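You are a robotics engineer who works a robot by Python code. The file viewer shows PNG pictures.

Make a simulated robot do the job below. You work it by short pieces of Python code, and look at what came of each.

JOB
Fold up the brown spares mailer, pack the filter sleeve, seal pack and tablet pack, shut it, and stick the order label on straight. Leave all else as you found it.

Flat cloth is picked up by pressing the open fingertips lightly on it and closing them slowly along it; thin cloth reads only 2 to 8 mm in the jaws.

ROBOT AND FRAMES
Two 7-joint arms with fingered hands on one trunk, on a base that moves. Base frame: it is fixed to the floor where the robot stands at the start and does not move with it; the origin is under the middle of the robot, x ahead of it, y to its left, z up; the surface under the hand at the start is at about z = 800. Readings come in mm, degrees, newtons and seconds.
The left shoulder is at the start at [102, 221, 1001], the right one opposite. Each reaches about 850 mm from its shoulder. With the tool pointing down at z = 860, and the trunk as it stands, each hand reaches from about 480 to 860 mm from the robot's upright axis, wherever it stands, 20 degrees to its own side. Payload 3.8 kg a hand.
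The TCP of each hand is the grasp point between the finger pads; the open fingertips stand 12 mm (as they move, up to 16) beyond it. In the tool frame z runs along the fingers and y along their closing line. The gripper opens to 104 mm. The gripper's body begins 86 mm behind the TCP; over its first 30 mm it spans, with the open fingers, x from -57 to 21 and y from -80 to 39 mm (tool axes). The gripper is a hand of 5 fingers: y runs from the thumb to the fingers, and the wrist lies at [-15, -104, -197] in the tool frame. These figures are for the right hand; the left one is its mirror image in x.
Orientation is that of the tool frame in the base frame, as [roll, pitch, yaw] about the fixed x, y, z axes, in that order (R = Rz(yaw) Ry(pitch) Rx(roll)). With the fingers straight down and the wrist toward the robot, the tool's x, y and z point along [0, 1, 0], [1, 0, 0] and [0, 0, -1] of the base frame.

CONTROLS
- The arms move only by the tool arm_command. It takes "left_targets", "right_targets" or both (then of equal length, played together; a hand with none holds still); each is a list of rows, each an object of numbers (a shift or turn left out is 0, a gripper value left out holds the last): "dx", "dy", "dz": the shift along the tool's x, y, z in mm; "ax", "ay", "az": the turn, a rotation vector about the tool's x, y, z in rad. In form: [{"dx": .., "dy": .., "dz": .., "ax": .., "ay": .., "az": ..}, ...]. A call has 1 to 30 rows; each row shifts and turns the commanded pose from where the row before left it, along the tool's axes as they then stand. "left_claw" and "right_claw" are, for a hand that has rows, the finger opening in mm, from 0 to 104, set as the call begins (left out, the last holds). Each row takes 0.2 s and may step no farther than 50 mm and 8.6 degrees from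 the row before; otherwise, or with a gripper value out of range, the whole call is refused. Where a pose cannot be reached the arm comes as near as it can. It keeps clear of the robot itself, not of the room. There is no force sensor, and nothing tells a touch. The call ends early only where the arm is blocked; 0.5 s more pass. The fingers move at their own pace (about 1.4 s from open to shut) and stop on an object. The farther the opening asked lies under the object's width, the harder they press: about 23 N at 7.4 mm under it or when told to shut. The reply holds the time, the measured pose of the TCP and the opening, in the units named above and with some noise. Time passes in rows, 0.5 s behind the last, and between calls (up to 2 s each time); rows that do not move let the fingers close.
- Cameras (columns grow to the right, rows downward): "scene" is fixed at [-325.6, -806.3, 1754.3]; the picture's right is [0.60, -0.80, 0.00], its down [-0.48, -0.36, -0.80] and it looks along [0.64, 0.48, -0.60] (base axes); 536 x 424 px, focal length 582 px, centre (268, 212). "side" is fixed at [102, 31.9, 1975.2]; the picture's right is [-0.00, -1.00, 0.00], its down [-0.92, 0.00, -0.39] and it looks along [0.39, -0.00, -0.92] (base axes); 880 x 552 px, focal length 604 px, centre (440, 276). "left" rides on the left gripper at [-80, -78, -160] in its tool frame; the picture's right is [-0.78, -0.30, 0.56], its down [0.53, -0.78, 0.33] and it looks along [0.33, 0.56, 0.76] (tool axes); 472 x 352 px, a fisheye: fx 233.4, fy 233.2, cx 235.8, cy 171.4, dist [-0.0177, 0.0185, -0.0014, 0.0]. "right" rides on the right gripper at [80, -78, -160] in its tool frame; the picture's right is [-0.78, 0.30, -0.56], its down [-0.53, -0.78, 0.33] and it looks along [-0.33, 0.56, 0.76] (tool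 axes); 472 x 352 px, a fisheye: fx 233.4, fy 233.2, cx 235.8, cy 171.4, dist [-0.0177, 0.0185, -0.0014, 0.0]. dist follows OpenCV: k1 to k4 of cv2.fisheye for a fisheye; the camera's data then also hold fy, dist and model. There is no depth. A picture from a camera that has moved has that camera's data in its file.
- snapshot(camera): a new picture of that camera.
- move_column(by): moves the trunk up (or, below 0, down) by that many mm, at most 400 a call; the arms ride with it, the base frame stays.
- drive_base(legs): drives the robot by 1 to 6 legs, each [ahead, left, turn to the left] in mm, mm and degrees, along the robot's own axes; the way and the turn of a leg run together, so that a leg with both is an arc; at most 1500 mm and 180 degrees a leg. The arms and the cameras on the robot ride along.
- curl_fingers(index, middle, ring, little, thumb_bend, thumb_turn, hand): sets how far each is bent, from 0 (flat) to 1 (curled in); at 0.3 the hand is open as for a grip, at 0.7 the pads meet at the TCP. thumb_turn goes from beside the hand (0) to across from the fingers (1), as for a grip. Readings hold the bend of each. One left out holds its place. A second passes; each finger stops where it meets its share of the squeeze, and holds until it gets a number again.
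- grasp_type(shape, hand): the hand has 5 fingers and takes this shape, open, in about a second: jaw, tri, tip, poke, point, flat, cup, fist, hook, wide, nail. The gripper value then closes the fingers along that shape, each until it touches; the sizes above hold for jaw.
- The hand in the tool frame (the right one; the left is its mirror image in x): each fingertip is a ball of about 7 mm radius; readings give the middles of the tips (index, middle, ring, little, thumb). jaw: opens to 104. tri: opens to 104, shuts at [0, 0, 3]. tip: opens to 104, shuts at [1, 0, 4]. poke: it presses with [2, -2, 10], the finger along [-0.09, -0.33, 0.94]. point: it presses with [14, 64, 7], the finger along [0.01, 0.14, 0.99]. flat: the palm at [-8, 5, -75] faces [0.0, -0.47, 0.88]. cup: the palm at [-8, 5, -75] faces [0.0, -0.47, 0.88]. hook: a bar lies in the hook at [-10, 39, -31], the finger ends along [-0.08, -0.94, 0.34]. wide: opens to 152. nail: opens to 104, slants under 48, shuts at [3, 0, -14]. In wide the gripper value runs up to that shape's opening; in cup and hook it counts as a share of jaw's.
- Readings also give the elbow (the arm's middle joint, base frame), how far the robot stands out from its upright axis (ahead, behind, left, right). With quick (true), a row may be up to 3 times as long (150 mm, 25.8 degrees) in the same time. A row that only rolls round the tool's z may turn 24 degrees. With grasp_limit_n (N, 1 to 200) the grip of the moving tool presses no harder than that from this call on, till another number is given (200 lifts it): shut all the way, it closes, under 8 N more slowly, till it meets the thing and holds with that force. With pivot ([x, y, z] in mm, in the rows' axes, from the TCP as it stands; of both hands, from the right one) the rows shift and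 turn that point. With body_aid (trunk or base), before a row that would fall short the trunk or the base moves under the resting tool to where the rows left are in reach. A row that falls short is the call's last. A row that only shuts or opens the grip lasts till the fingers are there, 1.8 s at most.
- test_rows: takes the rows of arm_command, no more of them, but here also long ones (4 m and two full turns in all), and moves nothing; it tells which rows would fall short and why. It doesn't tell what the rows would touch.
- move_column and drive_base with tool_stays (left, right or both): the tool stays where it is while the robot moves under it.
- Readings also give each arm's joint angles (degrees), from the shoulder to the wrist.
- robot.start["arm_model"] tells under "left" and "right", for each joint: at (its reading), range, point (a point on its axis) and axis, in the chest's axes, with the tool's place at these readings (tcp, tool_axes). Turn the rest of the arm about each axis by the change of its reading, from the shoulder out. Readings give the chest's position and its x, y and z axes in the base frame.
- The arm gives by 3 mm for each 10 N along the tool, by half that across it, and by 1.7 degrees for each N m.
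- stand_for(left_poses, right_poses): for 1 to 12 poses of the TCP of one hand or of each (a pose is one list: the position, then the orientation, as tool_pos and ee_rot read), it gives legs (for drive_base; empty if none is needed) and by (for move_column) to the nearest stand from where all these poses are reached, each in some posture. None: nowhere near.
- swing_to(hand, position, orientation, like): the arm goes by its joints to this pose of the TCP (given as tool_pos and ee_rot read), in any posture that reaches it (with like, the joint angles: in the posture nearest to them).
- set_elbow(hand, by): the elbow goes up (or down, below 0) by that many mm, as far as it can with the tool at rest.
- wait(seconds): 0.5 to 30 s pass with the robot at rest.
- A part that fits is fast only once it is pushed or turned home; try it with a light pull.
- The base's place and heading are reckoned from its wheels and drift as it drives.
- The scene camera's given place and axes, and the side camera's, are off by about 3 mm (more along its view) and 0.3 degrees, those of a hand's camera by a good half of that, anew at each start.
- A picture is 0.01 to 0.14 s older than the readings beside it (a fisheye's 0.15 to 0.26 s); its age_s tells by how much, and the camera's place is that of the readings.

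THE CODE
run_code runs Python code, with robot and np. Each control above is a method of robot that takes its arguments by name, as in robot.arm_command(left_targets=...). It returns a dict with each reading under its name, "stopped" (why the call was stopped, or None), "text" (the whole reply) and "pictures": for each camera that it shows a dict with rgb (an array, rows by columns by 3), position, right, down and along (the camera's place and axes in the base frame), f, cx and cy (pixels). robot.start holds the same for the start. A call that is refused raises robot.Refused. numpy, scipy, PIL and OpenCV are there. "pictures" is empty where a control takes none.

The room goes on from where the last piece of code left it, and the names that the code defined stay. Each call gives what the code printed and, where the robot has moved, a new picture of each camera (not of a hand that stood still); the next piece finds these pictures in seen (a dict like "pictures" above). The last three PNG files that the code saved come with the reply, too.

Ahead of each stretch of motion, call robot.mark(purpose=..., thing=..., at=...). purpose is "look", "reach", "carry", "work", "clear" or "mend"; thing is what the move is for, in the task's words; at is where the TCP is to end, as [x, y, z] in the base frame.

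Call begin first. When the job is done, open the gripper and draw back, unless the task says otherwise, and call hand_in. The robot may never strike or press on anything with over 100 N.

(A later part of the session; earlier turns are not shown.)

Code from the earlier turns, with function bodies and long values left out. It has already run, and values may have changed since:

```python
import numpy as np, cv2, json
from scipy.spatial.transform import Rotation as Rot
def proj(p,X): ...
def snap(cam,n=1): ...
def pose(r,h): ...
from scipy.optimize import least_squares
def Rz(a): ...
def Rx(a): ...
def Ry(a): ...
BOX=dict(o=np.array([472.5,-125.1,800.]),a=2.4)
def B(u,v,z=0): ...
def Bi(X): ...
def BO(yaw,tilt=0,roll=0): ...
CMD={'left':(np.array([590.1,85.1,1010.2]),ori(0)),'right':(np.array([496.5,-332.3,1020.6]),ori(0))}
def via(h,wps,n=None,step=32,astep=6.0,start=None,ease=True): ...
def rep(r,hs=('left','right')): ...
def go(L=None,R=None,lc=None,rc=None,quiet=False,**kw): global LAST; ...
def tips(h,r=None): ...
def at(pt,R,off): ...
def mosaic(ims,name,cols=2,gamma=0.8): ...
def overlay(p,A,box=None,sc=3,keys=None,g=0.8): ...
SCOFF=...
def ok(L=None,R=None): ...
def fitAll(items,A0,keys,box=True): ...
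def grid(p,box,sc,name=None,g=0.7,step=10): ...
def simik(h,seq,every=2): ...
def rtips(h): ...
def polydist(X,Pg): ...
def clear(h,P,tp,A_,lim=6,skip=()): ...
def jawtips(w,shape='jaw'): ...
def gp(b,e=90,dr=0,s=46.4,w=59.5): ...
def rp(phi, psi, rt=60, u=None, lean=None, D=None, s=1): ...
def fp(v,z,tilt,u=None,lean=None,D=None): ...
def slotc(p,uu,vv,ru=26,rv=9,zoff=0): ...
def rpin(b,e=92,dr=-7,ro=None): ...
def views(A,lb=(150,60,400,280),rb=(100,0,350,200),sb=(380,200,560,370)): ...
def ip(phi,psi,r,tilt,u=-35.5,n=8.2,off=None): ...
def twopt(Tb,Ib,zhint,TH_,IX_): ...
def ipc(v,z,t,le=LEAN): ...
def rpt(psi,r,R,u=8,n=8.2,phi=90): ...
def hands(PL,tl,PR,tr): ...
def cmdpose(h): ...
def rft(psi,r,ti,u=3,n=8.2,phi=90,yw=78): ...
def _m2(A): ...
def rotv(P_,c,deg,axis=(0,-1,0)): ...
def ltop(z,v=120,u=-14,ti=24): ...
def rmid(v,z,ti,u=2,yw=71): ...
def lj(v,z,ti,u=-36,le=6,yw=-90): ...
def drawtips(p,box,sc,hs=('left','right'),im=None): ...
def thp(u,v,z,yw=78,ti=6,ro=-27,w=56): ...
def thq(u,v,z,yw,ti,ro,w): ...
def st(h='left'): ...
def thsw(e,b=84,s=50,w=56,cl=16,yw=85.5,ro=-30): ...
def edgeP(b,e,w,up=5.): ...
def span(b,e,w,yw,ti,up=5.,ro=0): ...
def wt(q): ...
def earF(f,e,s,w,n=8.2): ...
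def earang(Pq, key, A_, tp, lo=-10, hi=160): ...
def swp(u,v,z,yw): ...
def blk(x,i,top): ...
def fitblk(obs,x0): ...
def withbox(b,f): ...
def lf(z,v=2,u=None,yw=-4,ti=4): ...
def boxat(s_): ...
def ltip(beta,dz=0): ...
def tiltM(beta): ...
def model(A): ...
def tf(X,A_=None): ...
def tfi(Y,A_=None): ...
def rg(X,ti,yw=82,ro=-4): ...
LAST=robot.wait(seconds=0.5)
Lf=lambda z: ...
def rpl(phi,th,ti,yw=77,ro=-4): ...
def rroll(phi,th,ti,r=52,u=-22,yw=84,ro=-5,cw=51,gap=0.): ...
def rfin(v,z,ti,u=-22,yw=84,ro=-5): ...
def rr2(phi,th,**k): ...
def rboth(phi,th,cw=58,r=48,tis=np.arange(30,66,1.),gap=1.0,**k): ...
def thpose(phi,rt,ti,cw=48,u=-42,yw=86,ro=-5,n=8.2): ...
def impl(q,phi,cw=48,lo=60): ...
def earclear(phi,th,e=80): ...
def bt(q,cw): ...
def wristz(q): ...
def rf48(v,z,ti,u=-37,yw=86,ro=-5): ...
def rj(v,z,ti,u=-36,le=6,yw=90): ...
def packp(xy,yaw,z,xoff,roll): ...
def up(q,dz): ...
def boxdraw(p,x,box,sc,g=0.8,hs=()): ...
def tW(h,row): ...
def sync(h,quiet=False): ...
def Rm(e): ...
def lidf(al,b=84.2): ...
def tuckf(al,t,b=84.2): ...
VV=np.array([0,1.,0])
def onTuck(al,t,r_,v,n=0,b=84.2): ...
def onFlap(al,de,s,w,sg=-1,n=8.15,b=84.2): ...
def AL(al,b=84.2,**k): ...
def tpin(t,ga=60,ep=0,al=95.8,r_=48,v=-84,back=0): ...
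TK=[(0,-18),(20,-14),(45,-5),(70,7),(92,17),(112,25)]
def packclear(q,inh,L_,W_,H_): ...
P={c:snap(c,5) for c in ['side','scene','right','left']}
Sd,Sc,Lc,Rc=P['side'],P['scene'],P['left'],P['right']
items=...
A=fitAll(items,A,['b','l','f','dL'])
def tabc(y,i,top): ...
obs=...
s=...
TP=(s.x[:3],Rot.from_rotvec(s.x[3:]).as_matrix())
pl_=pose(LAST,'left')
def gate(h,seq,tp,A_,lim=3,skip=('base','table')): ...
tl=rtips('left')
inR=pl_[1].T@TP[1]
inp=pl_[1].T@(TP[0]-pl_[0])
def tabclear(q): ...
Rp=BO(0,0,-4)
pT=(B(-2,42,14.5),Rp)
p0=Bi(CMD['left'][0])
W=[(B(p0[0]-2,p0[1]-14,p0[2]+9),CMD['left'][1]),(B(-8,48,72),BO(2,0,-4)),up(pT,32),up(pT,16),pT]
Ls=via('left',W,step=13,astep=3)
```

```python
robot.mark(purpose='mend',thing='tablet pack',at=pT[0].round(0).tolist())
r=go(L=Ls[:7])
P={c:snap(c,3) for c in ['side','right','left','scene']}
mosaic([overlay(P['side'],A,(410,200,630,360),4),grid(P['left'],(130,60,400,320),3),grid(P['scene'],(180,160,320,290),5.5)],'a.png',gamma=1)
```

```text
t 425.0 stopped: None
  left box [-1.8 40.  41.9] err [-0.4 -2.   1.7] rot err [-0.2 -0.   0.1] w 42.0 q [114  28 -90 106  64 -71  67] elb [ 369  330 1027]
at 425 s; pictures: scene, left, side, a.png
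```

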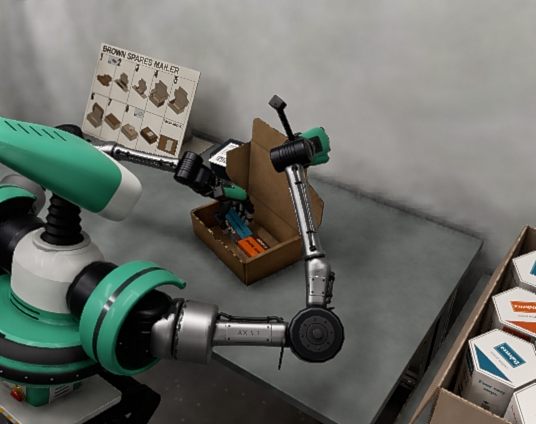

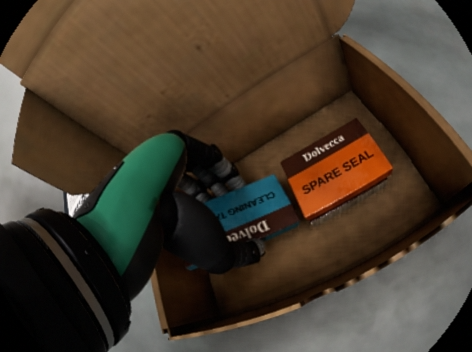

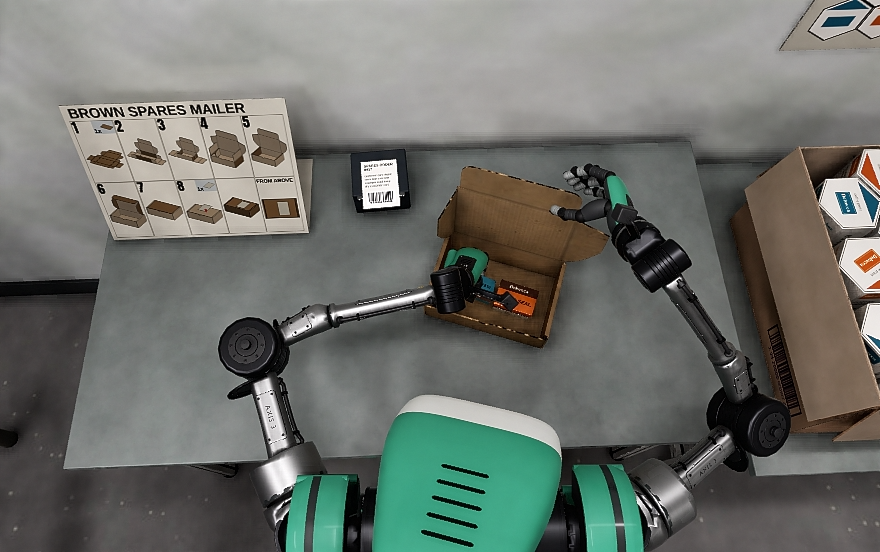

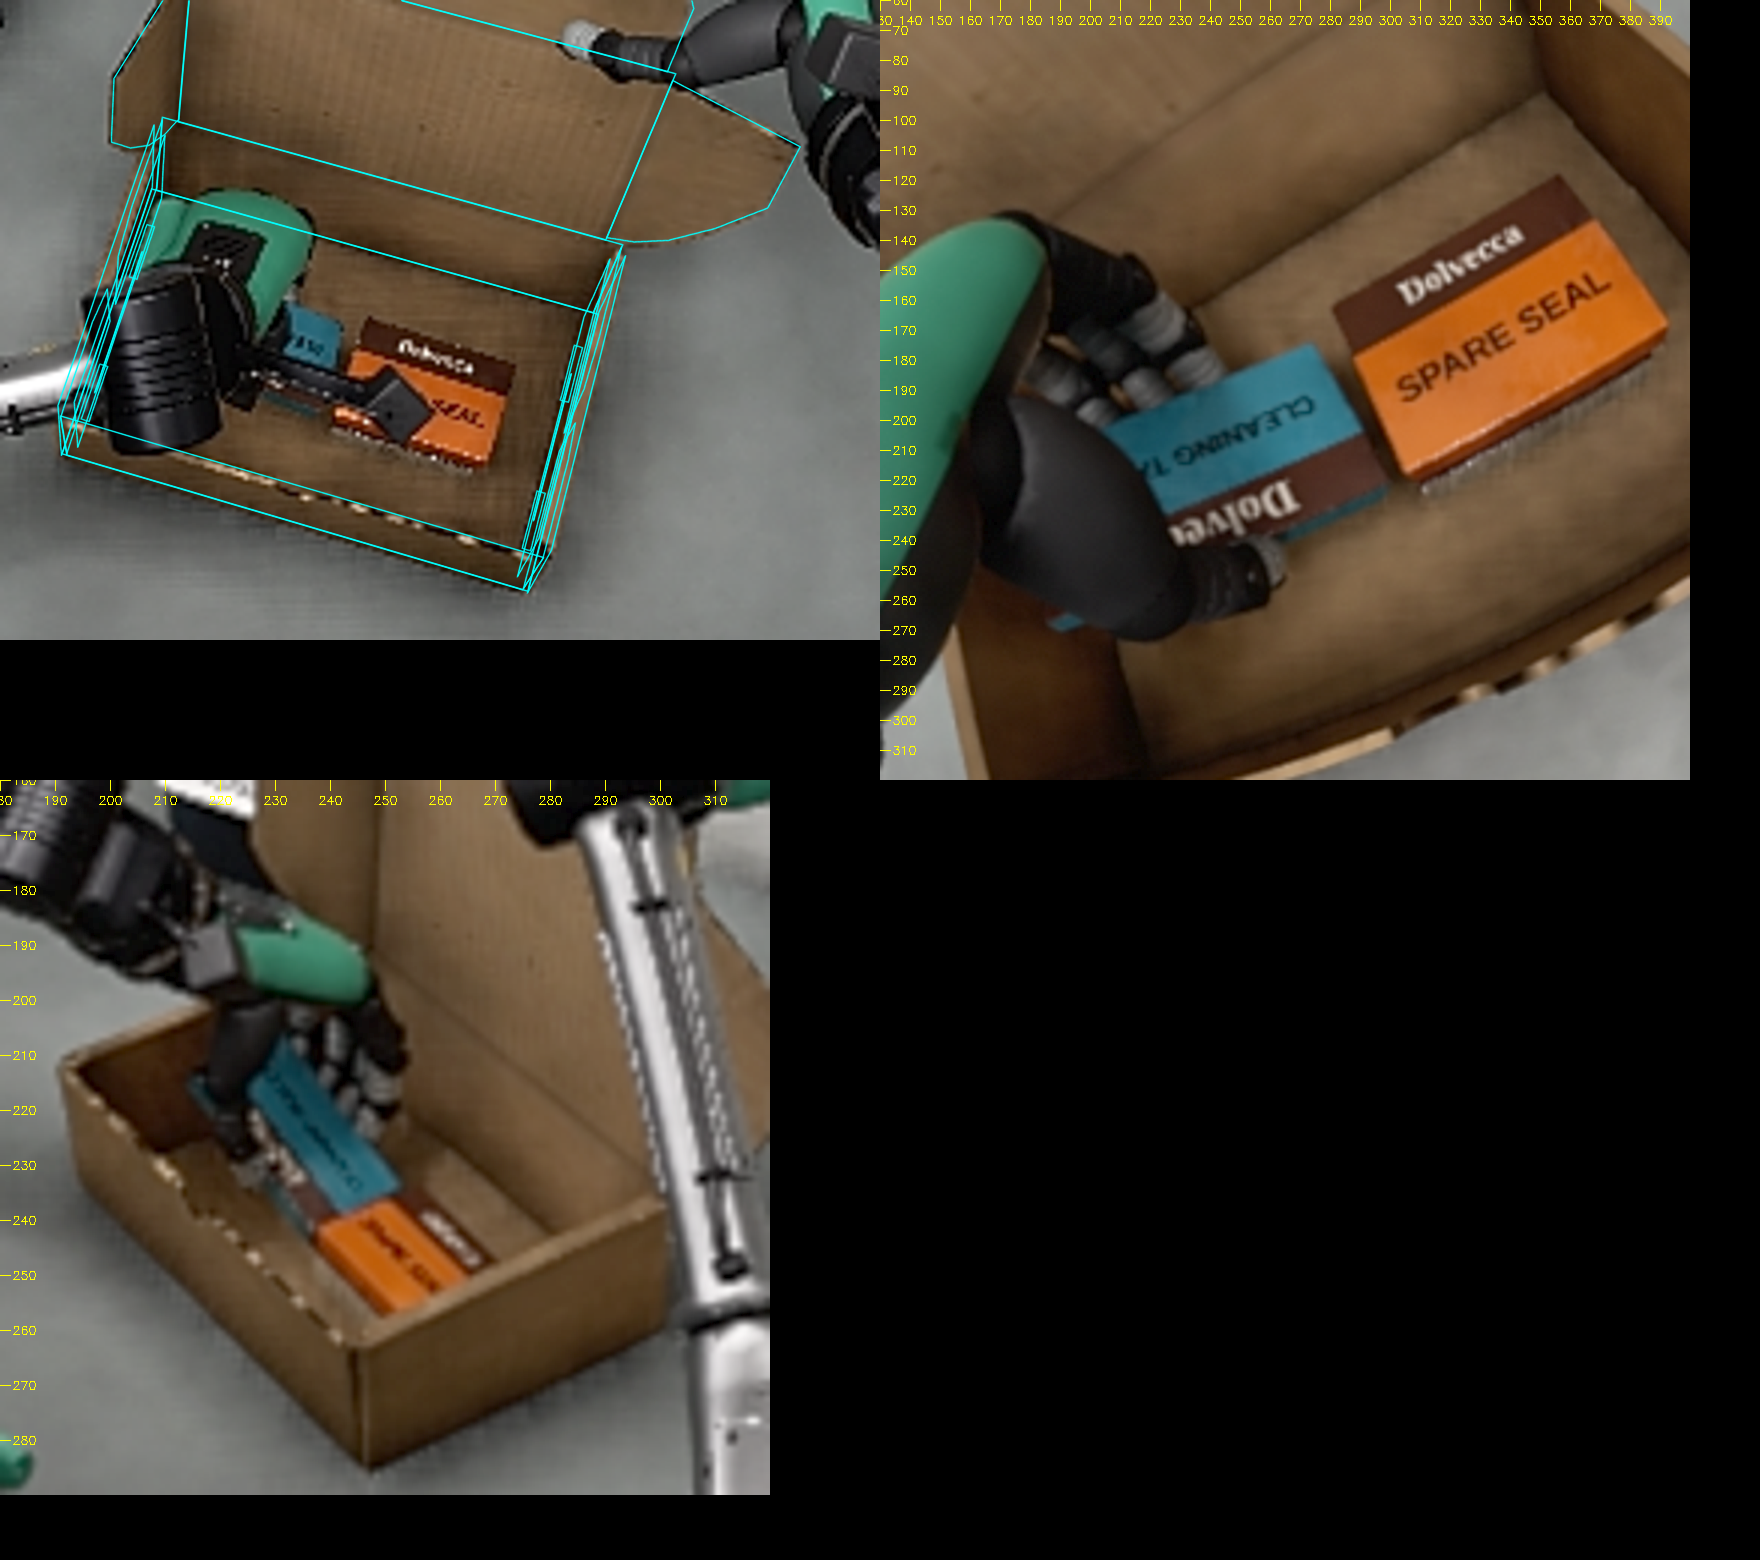

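```python
pT=(B(-2,45,16),Rp)
r=go(L=via('left',[pT],n=4,ease=False))
e=pose(LAST,'left')[0]-CMD['left'][0]
if e[2]<6:
    r=go(L=[pT],lc=64,grasp_limit_n=200);st('left')
P={c:snap(c,3) for c in ['side','right','left','scene']}
mosaic([overlay(P['side'],A,(410,200,630,360),4),grid(P['left'],(130,60,400,320),3),grid(P['scene'],(180,160,320,290),5.5)],'a.png',gamma=1)
```

```text
t 426.3 stopped: None
  left box [-0.5 45.1 16.1] err [ 1.5 -0.3  0.1] rot err [-0.4  0.2  0.2] w 42.0 q [112  29 -91 106  61 -69  68] elb [ 372  335 1013]
t 427.7 stopped: None
  left box [-0.4 44.7 15.7] err [ 1.5 -0.7 -0.3] rot err [-0.1  0.   0.2] w 65.1 q [112  28 -91 106  60 -69  68] elb [ 372  335 1013]
left idx [38.5 38.7 13.2] mid [38.1 56.1 10.7] ring [37.3 71.2 13.9] th [-40.8  44.3  12.8] bend [0.46, 0.45, 0.46, 0.46, 0.45, 0.99]
at 428 s; pictures: scene, left, side, a.png
```

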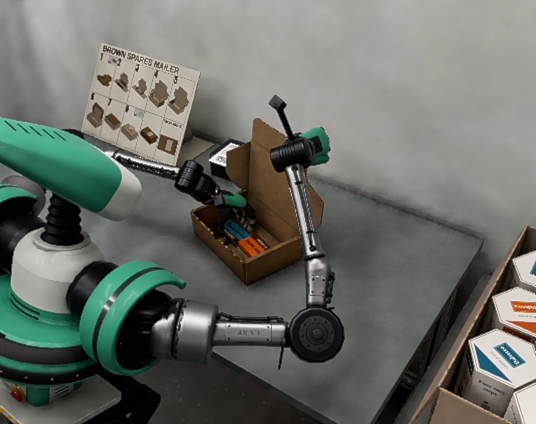

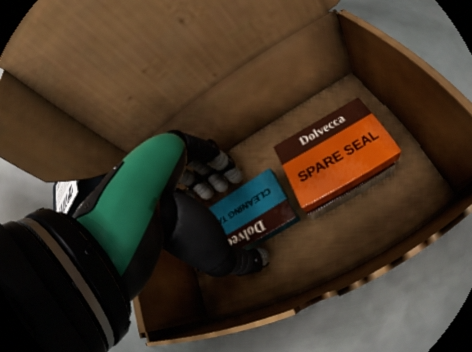

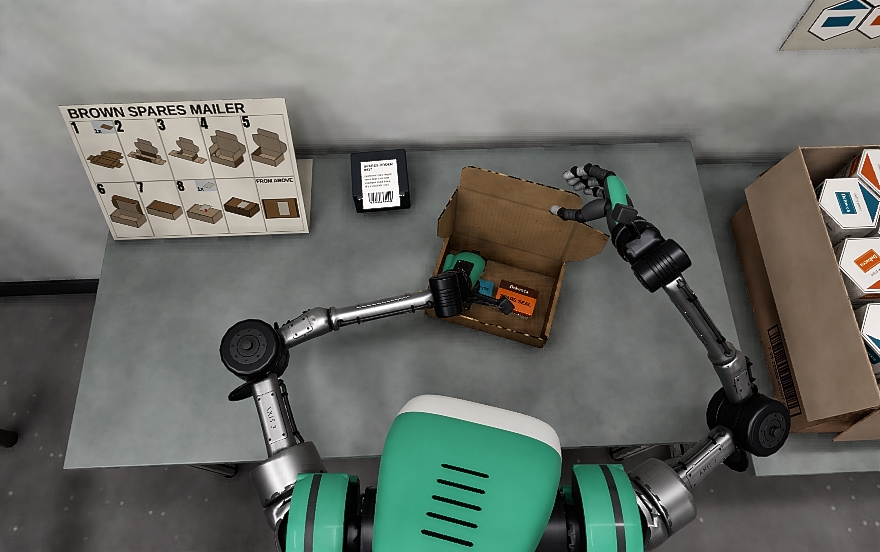

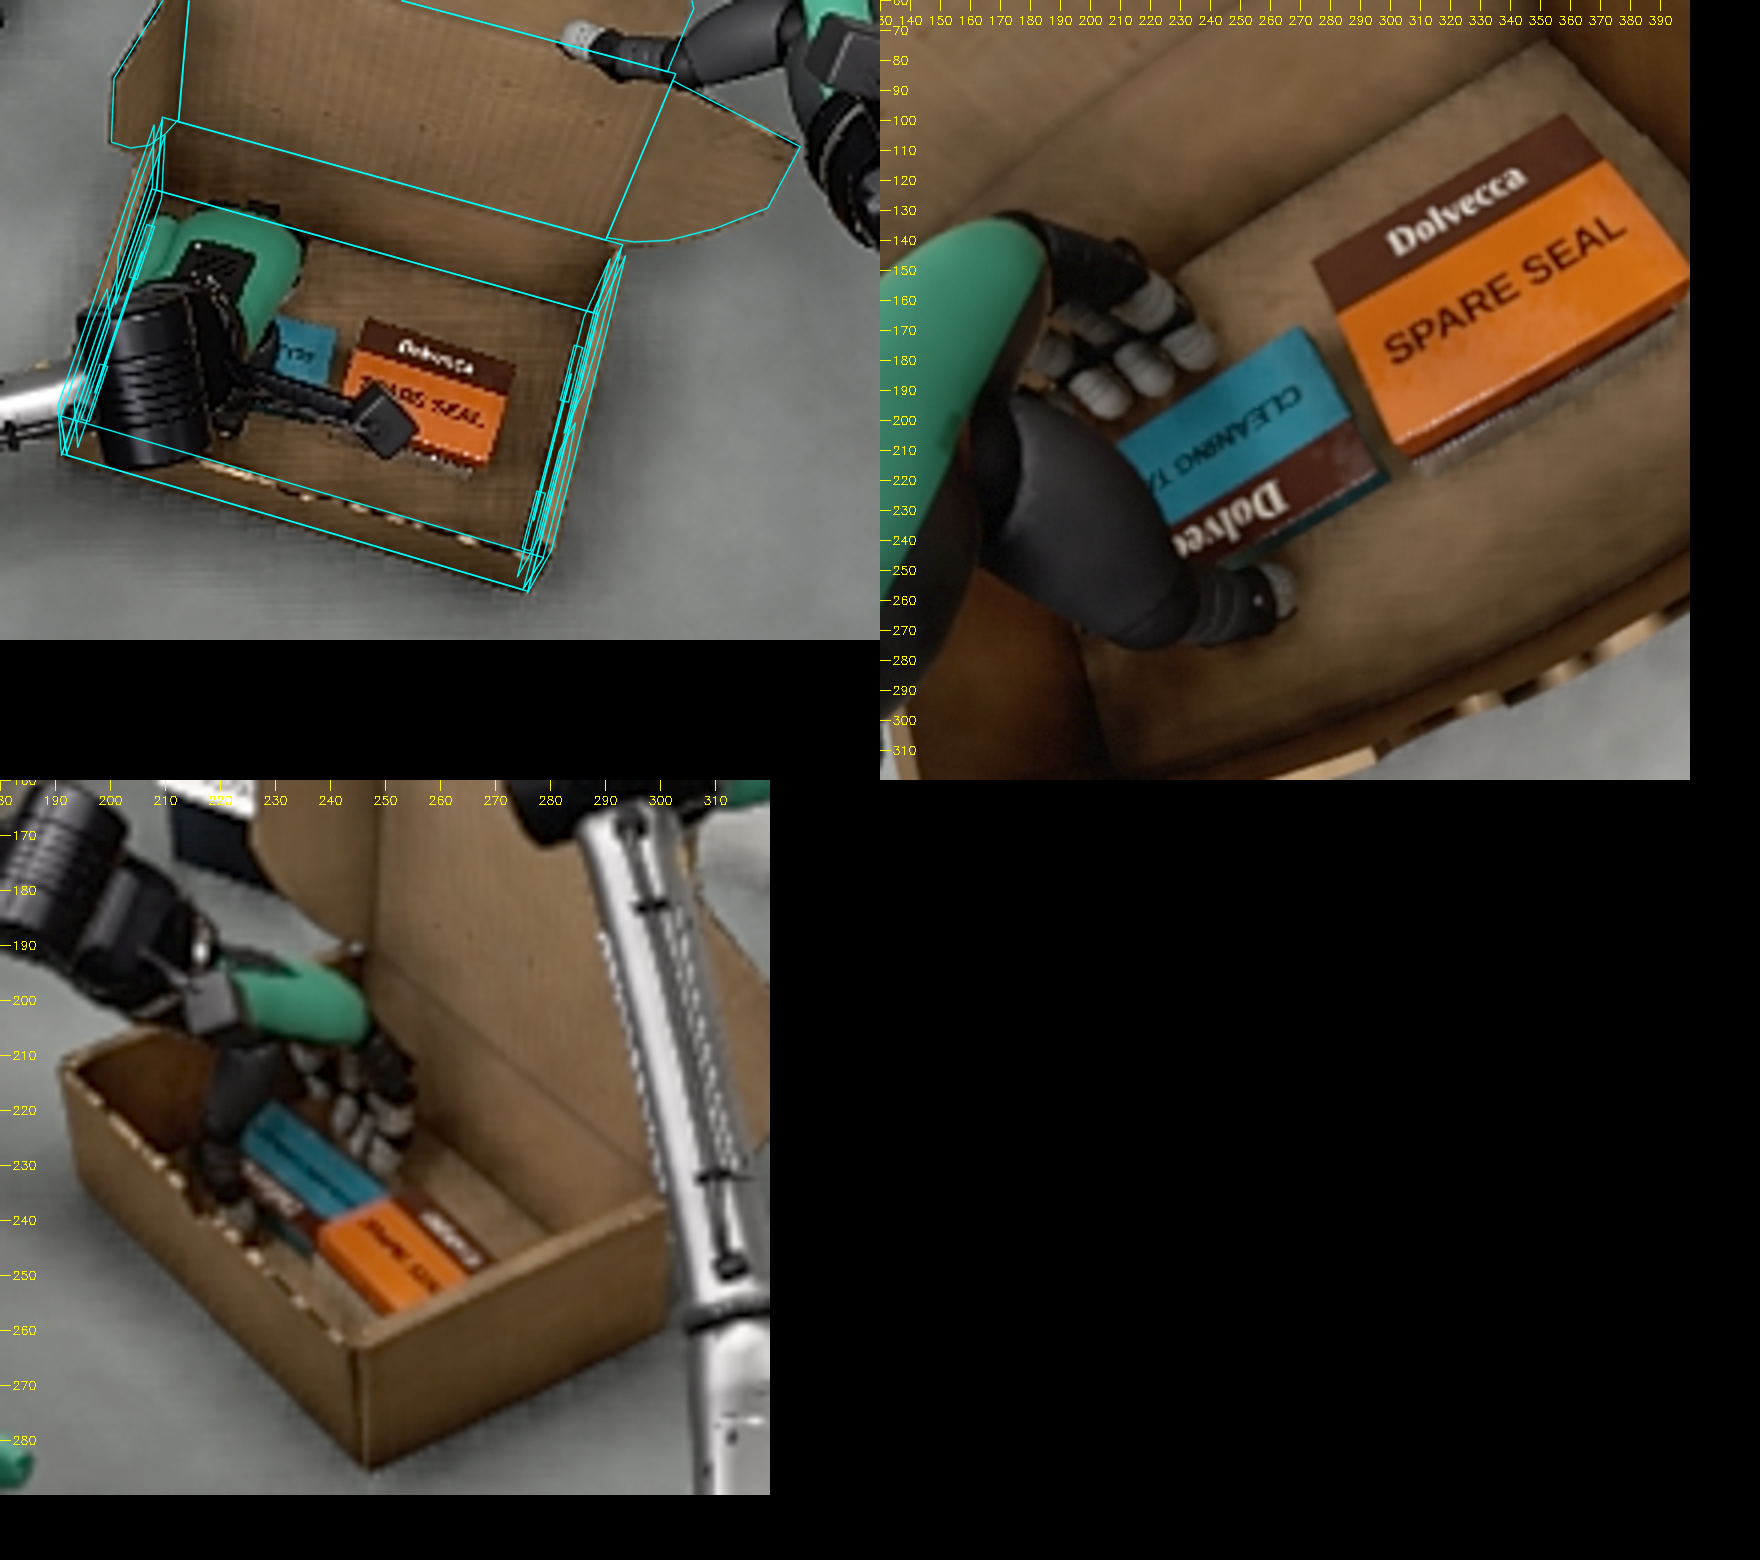

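```python
sync('right')
al0=180-A['b']-A['l'];print(al0)
def tpin(t,ga=55,ep=0,al=al0,r_=48,v=-84,back=0):
    Cc,et,no=tuckf(al,t,b=A['b']);g=np.radians(ga);z=-et*np.cos(g)+VV*np.sin(g);R_=Rz(BOX['a'])@np.array([np.cross(no,z),no,z]).T@Rx(ep)
    q=at(onTuck(al,t,r_,v,b=A['b']),R_,(0,-0.5,3));return (q[0]-R_[:,2]*back,R_)
print(Bi(CMD['right'][0]),Bi(tpin(0,55,-18)[0]))
Rin=via('right',[tpin(0,55,-18)],step=12)
gate('right',Rin,jawtips(50),A)
hold=(B(-1,45,4),Rp)
Rfold=via('right',[tpin(t,55,e) for t,e in TK[1:]],start=Rin[-1],step=12,astep=6)
print(len(Rfold),ok(R=Rin+Rfold),min(hands(hold,jawtips(64),q,jawtips(2)) for q in Rfold));simik('right',Rin+Rfold,4)
overlay(P['right'],A,(60,160,340,352),4,keys=['t','l','dR']).save('a.png')
```

```text
right sync [ 1.7  1.3 -1.9] [ 0.1  0.2 -0. ] meas-c [-1.3 -0.8 -1.4]
94.7
[ 93.3 -70.9 300.5] [101.8 -86.5 275.3]
right least clearance ((15.5, 't', 'liT'), 0)
19 True 109.0
0 [ 95.  62. -41. 113.  67. -68.  92.] 0.0 [ 259. -468.  987.]
4 [ 89.  68. -41. 121.  56. -61.  98.] 0.0 [ 229. -484.  981.]
8 [ 80.  78. -41. 130.  38. -41. 104.] 0.0 [ 184. -501.  983.]
12 [ 64.  86. -38. 132. -10. -20. 129.] 0.0 [ 144. -510.  994.]
16 [ 54.  88. -36. 130. -76. -18. 169.] 0.0 [ 137. -511.  995.]
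20 [ 64.  87. -50. 127. -98. -24. 172.] 0.4 [ 141. -511.  991.]
21 [  66.   87.  -53.  127. -102.  -25.  172.] 0.1 [ 143. -510.  990.]
at 428 s; pictures: scene, side, a.png
```

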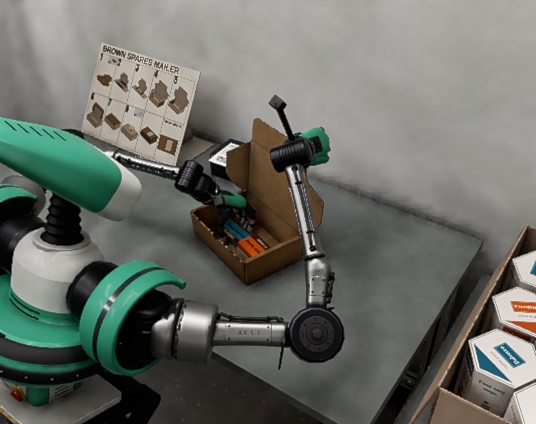

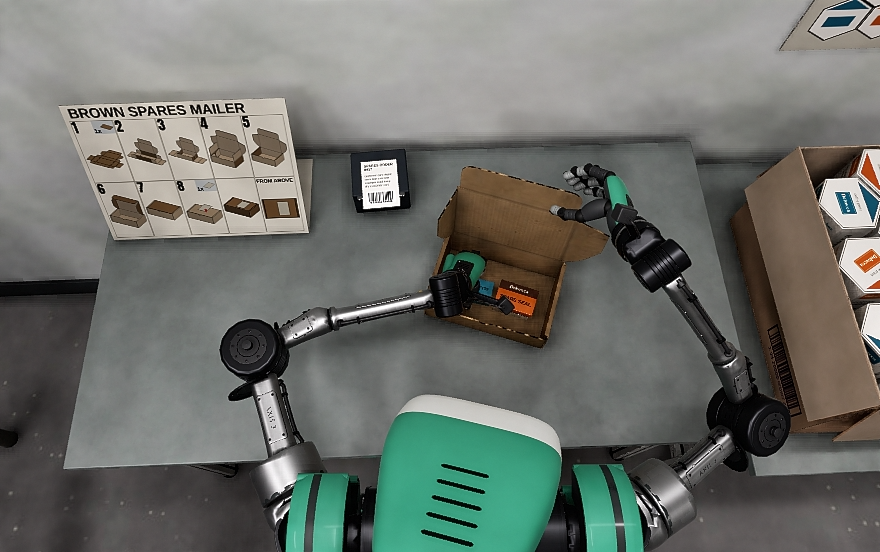

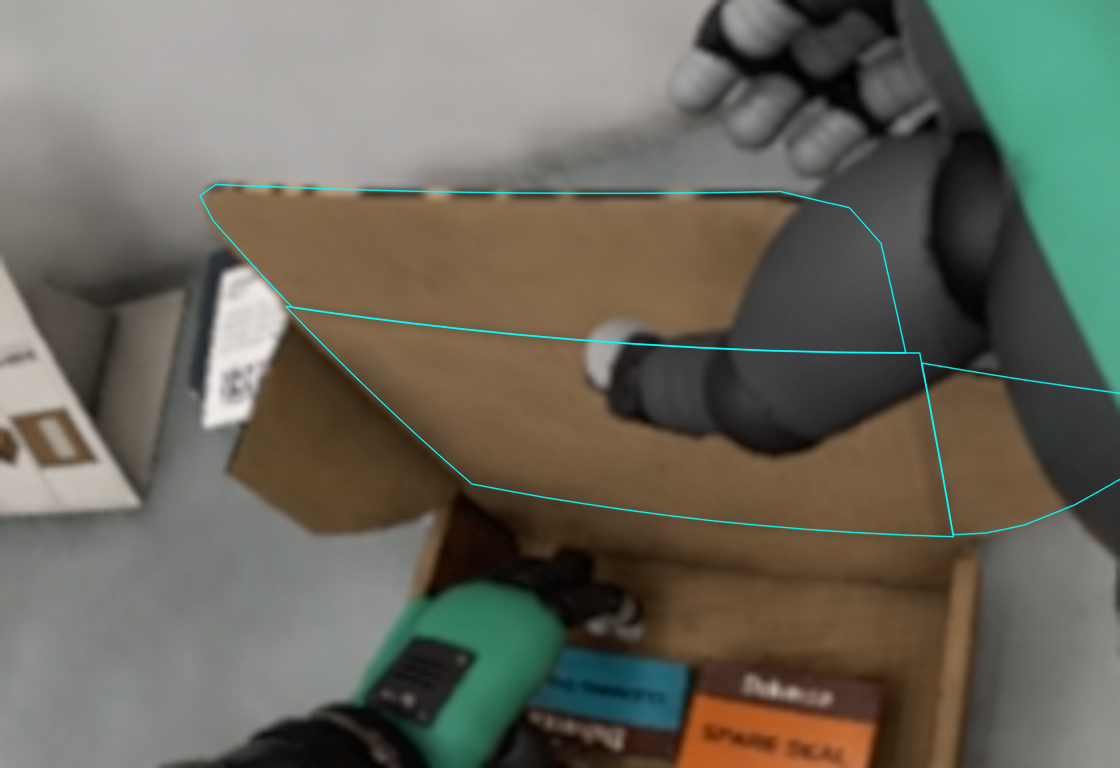

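```python
for ga in (63,70,78):
    Rin=via('right',[tpin(0,ga,-18)],step=12,astep=5)
    Rfold=via('right',[tpin(t,ga,e) for t,e in TK[1:]],start=Rin[-1],step=12,astep=6)
    print(ga,len(Rin),ok(R=Rin+Rfold),wristz(Rfold[-1]),clear('right',Rfold[-1],jawtips(2),dict(A,t=112),8),clear('right',Rin[-1],jawtips(2),A,8));simik('right',Rin+Rfold,4)
```

```text
63 3 True [ -30. -291.  176.] [(-1.6, 't', 'thT'), (0.2, 't', 'ixT'), (0.2, 't', 'miT'), (0.6, 't', 'th2'), (2.8, 't', 'riT')] [(-0.1, 't', 'riT'), (0.0, 't', 'thT'), (0.1, 't', 'ixT'), (0.1, 't', 'miT'), (4.5, 't', 'liT')]
0 [ 94.  63. -40. 114.  67. -66.  94.] 0.0 [ 254. -470.  985.]
4 [ 84.  71. -39. 123.  54. -52. 106.] 0.0 [ 213. -490.  976.]
8 [ 73.  80. -38. 129.  33. -33. 114.] 0.0 [ 173. -504.  981.]
12 [ 41.  81. -15. 129. -17. -12. 138.] 0.0 [ 148. -508.  967.]
16 [ 28.  65.  -0. 124. -34.   8. 121.] 0.0 [ 151. -485.  886.]
20 [ 28.  56.   2. 122. -42.  20. 106.] 0.0 [ 156. -462.  846.]
22 [ 28.  53.   3. 121. -44.  24.  99.] 0.0 [ 158. -454.  835.]
70 4 True [  -5. -301.  184.] [(-1.6, 't', 'thT'), (0.2, 't', 'ixT'), (0.2, 't', 'miT'), (0.7, 't', 'th2'), (2.8, 't', 'riT')] [(-0.1, 't', 'riT'), (0.0, 't', 'thT'), (0.1, 't', 'ixT'), (0.1, 't', 'miT'), (1.3, 't', 'liT')]
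0 [ 94.  62. -40. 114.  67. -65.  93.] 0.0 [ 255. -470.  984.]
4 [ 81.  72. -38. 123.  54. -49. 113.] 0.0 [ 208. -492.  972.]
8 [ 70.  79. -36. 128.  34. -32. 121.] 0.0 [ 175. -503.  975.]
12 [ 40.  77. -13. 127.  -4. -11. 134.] 0.0 [ 155. -502.  944.]
16 [ 32.  65.  -4. 121. -19.  12. 118.] 0.0 [ 159. -485.  890.]
20 [ 33.  60.  -3. 116. -27.  25. 104.] 0.0 [ 167. -472.  868.]
24 [ 33.  57.  -2. 115. -33.  32.  93.] 0.0 [ 171. -465.  856.]
78 6 True [  24. -307.  193.] [(-1.6, 't', 'thT'), (0.2, 't', 'ixT'), (0.2, 't', 'miT'), (0.5, 't', 'th2'), (2.8, 't', 'riT')] [(-1.7, 't', 'liT'), (-0.1, 't', 'riT'), (0.0, 't', 'thT'), (0.1, 't', 'ixT'), (0.1, 't', 'miT'), (5.1, 'l', 'liT')]
0 [ 94.  62. -40. 113.  68. -66.  93.] 0.0 [ 256. -469.  985.]
4 [ 79.  71. -36. 122.  55. -48. 117.] 0.0 [ 209. -491.  969.]
8 [ 70.  77. -34. 126.  39. -34. 127.] 0.0 [ 182. -500.  969.]
12 [ 48.  77. -20. 127.   7. -17. 139.] 0.0 [ 163. -502.  951.]
16 [ 34.  65.  -7. 120. -11.   7. 127.] 0.0 [ 164. -482.  887.]
20 [ 38.  60.  -7. 112. -20.  28. 112.] 0.0 [ 179. -470.  870.]
24 [ 41.  58.  -8. 109. -27.  38. 100.] 0.0 [ 188. -466.  867.]
27 [ 42.  57.  -7. 108. -30.  42.  93.] 0.0 [ 191. -464.  866.]
at 428 s; pictures: scene, side
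```

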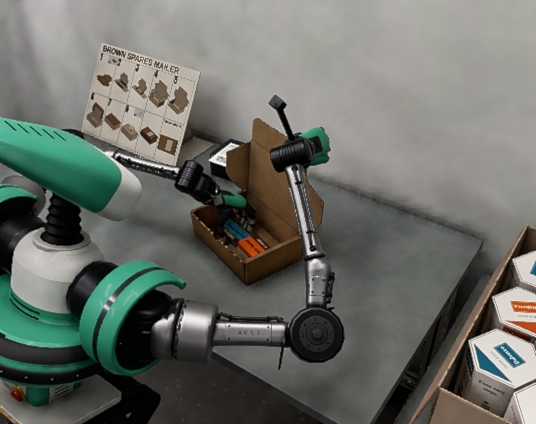

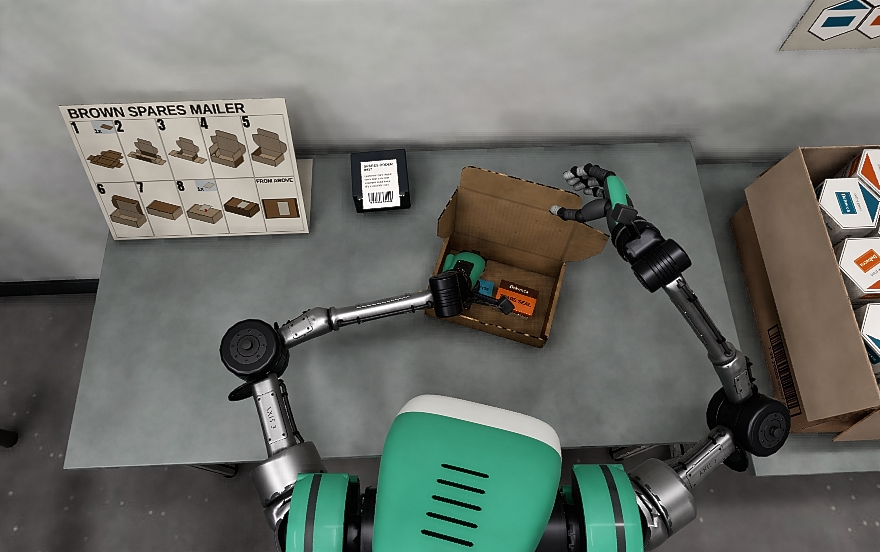

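```python
ga=70
Rin=via('right',[tpin(0,ga,-18)],step=12,astep=5)
if gate('right',Rin,jawtips(50),A,8):
    robot.mark(purpose='reach',thing='tuck flap of the brown spares mailer',at=Rin[-1][0].round(0).tolist())
    r=go(L=[(B(-1,45,z),Rp) for z in (12,9,6,4)],R=Rin)
    r=go(R=[Rin[-1]],rc=0,grasp_limit_n=200);st('right');st('left');rep(r,['left'])
    P={c:snap(c,3) for c in ['side','right','left','scene']}
    mosaic([overlay(P['side'],A,(410,150,650,360),3.6),overlay(P['right'],A,(100,100,340,330),3.3,keys=['t','l','dR']),grid(P['scene'],(200,100,360,260),4.7)],'a.png',gamma=1)
```

```text
right least clearance ((13.9, 't', 'liT'), 0)
t 429.7 stopped: None
  left box [-0.8 45.6 15.3] err [ 0.4  0.6 11.3] rot err [-0.1 -0.9  0.1] w 63.2 q [111  29 -91 106  59 -69  68] elb [ 370  336 1012]
  right box [100.9 -86.7 274.2] err [-0.8  0.4 -0.4] rot err [-0.2 -0.   0.1] w 49.8 q [ 82  69 -38 121  56 -54 112] elb [ 220 -486  969]
t 432.4 stopped: None
  right box [100.7 -86.2 274.9] err [-0.8  1.   0.3] rot err [-0.3 -0.2  0.1] w 0.0 q [ 82  69 -38 121  57 -54 112] elb [ 219 -488  972]
right idx [107.4 -81.7 278.7] mid [106.2 -86.9 264.7] ring [104.1 -96.1 249.2] th [ 93.7 -82.  274.3] bend [0.7, 0.71, 0.7, 0.71, 0.69, 1.0]
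left idx [38.  39.6 13.3] mid [38.8 56.9 11.3] ring [36.7 72.1 14.1] th [-41.3  45.1  11.5] bend [0.46, 0.46, 0.46, 0.47, 0.46, 0.99]
t 432.4 stopped: None
  left box [-1.  45.6 15.1] err [ 0.2  0.6 11.1] rot err [-0.1 -1.   0.2] w 62.9 q [111  28 -91 106  59 -69  68] elb [ 372  337 1012]
at 432 s; pictures: scene, right, side, a.png
```

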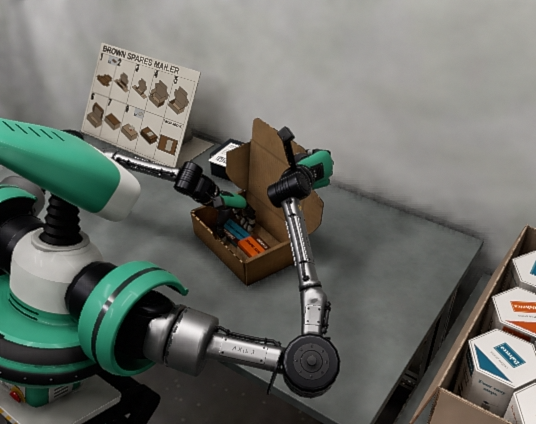

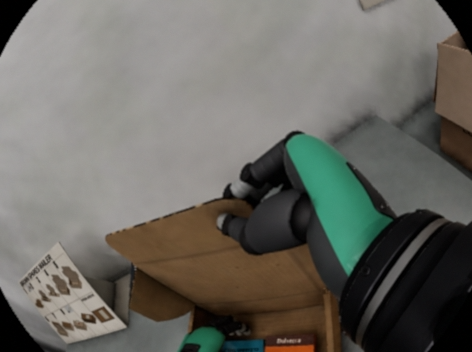

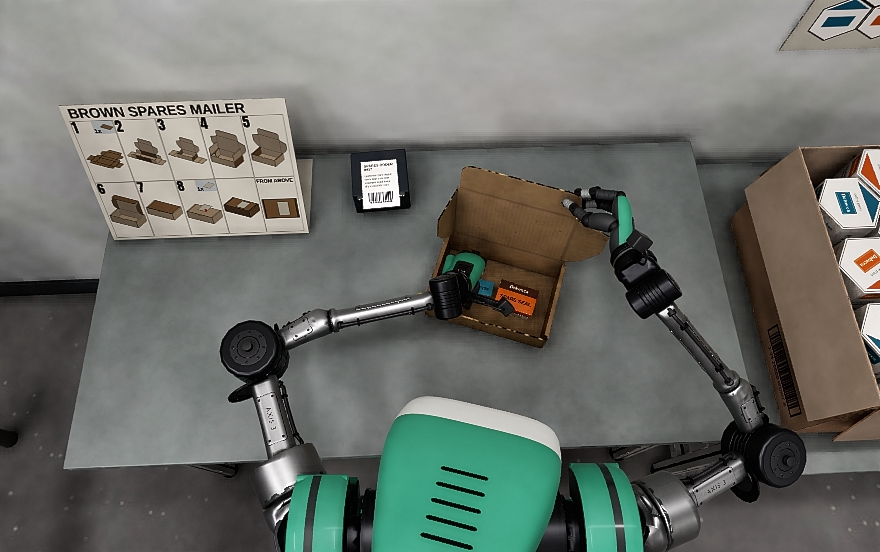

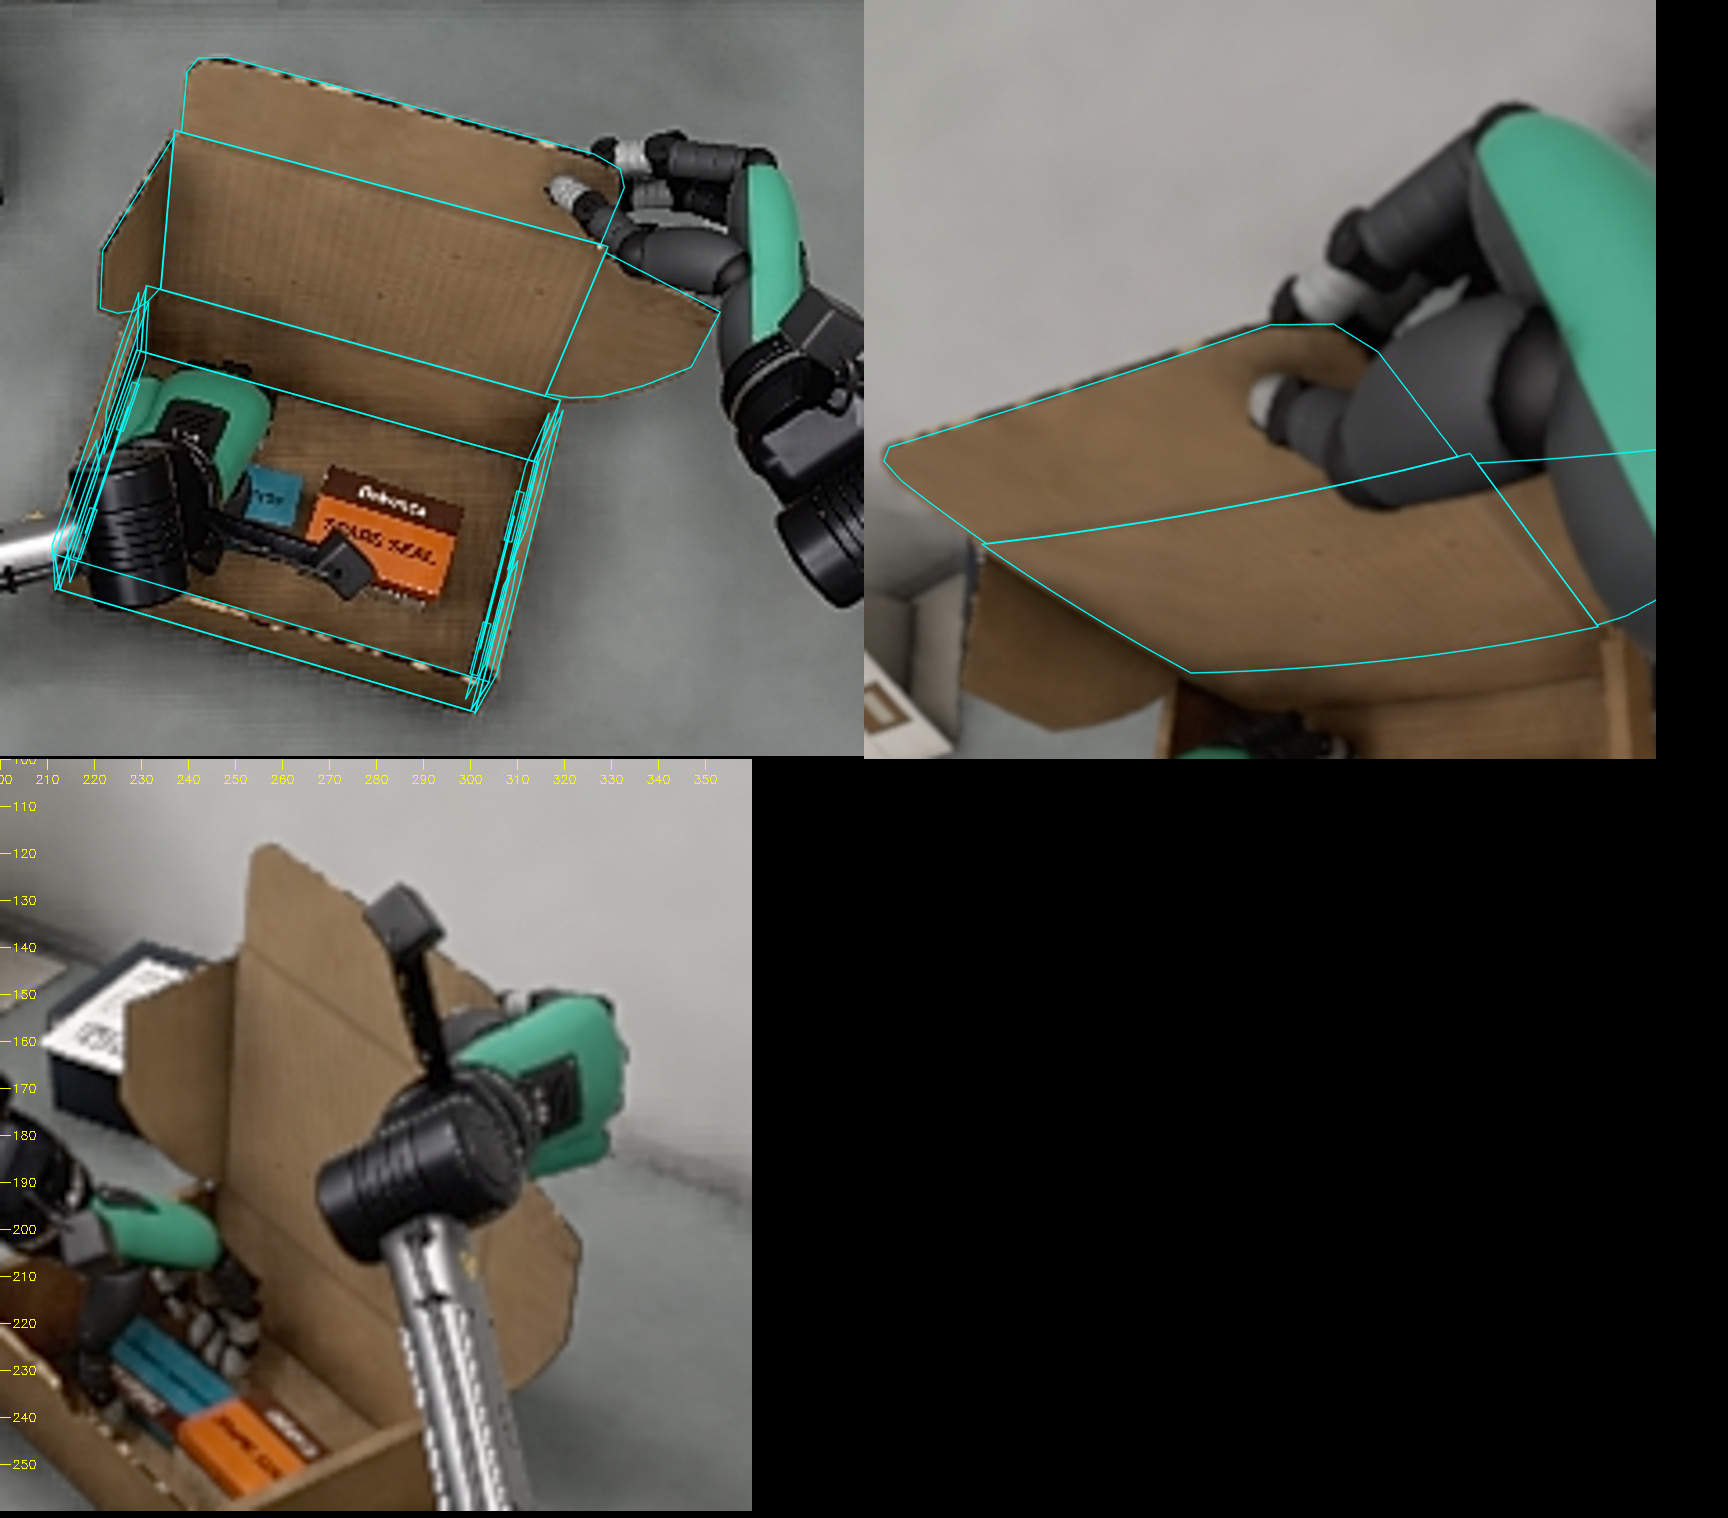

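```python
Rfold=via('right',[tpin(t,ga,e) for t,e in TK[1:]],step=12,astep=6)
tt=[np.degrees(np.arctan2(*(lambda d:(-d[0],d[2]))(Bi(q[0]+q[1]@np.array([0,-0.5,3]))-tuckf(al0,0,b=A['b'])[0])))+al0-90 for q in Rfold];print(np.round(tt))
k=int(np.argmin(np.abs(np.array(tt)-55)))+1
robot.mark(purpose='work',thing='tuck flap of the brown spares mailer',at=Rfold[-1][0].round(0).tolist())
r=go(L=[(B(-1,45,7),Rp)],R=Rfold[:k]);st('right')
P={c:snap(c,2) for c in ['side','right','left','scene']}
A_=dict(A,t=tt[k-1])
mosaic([overlay(P['side'],A_,(410,150,650,360),3.6),overlay(P['right'],A_,(100,100,340,330),3.3,keys=['t','l','dR']),grid(P['scene'],(200,100,360,260),4.7)],'a.png',gamma=1)
```

```text
[  4.   7.  11.  16.  20.  26.  32.  39.  45.  52.  60.  67.  73.  80.  86.  91.  96. 101. 105. 108. 112.]
t 434.9 stopped: None
  left box [-0.6 44.5 14.9] err [ 0.2 -0.5  7.9] rot err [-0.1 -1.1 -0. ] w 64.2 q [111  29 -92 106  59 -68  68] elb [ 374  337 1011]
  right box [ 59.3 -87.6 265.8] err [-3.1  0.2  6.7] rot err [-0.1 -0.3  0.2] w 0.0 q [ 38  75 -11 126 -17  -6 139] elb [ 157 -501  936]
right idx [ 62.5 -79.7 277. ] mid [ 68.6 -89.5 261.2] ring [ 76.9 -99.3 248.7] th [ 52.6 -83.4 268.8] bend [0.65, 0.71, 0.73, 0.72, 0.71, 0.99]
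at 435 s; pictures: scene, right, side, a.png
```

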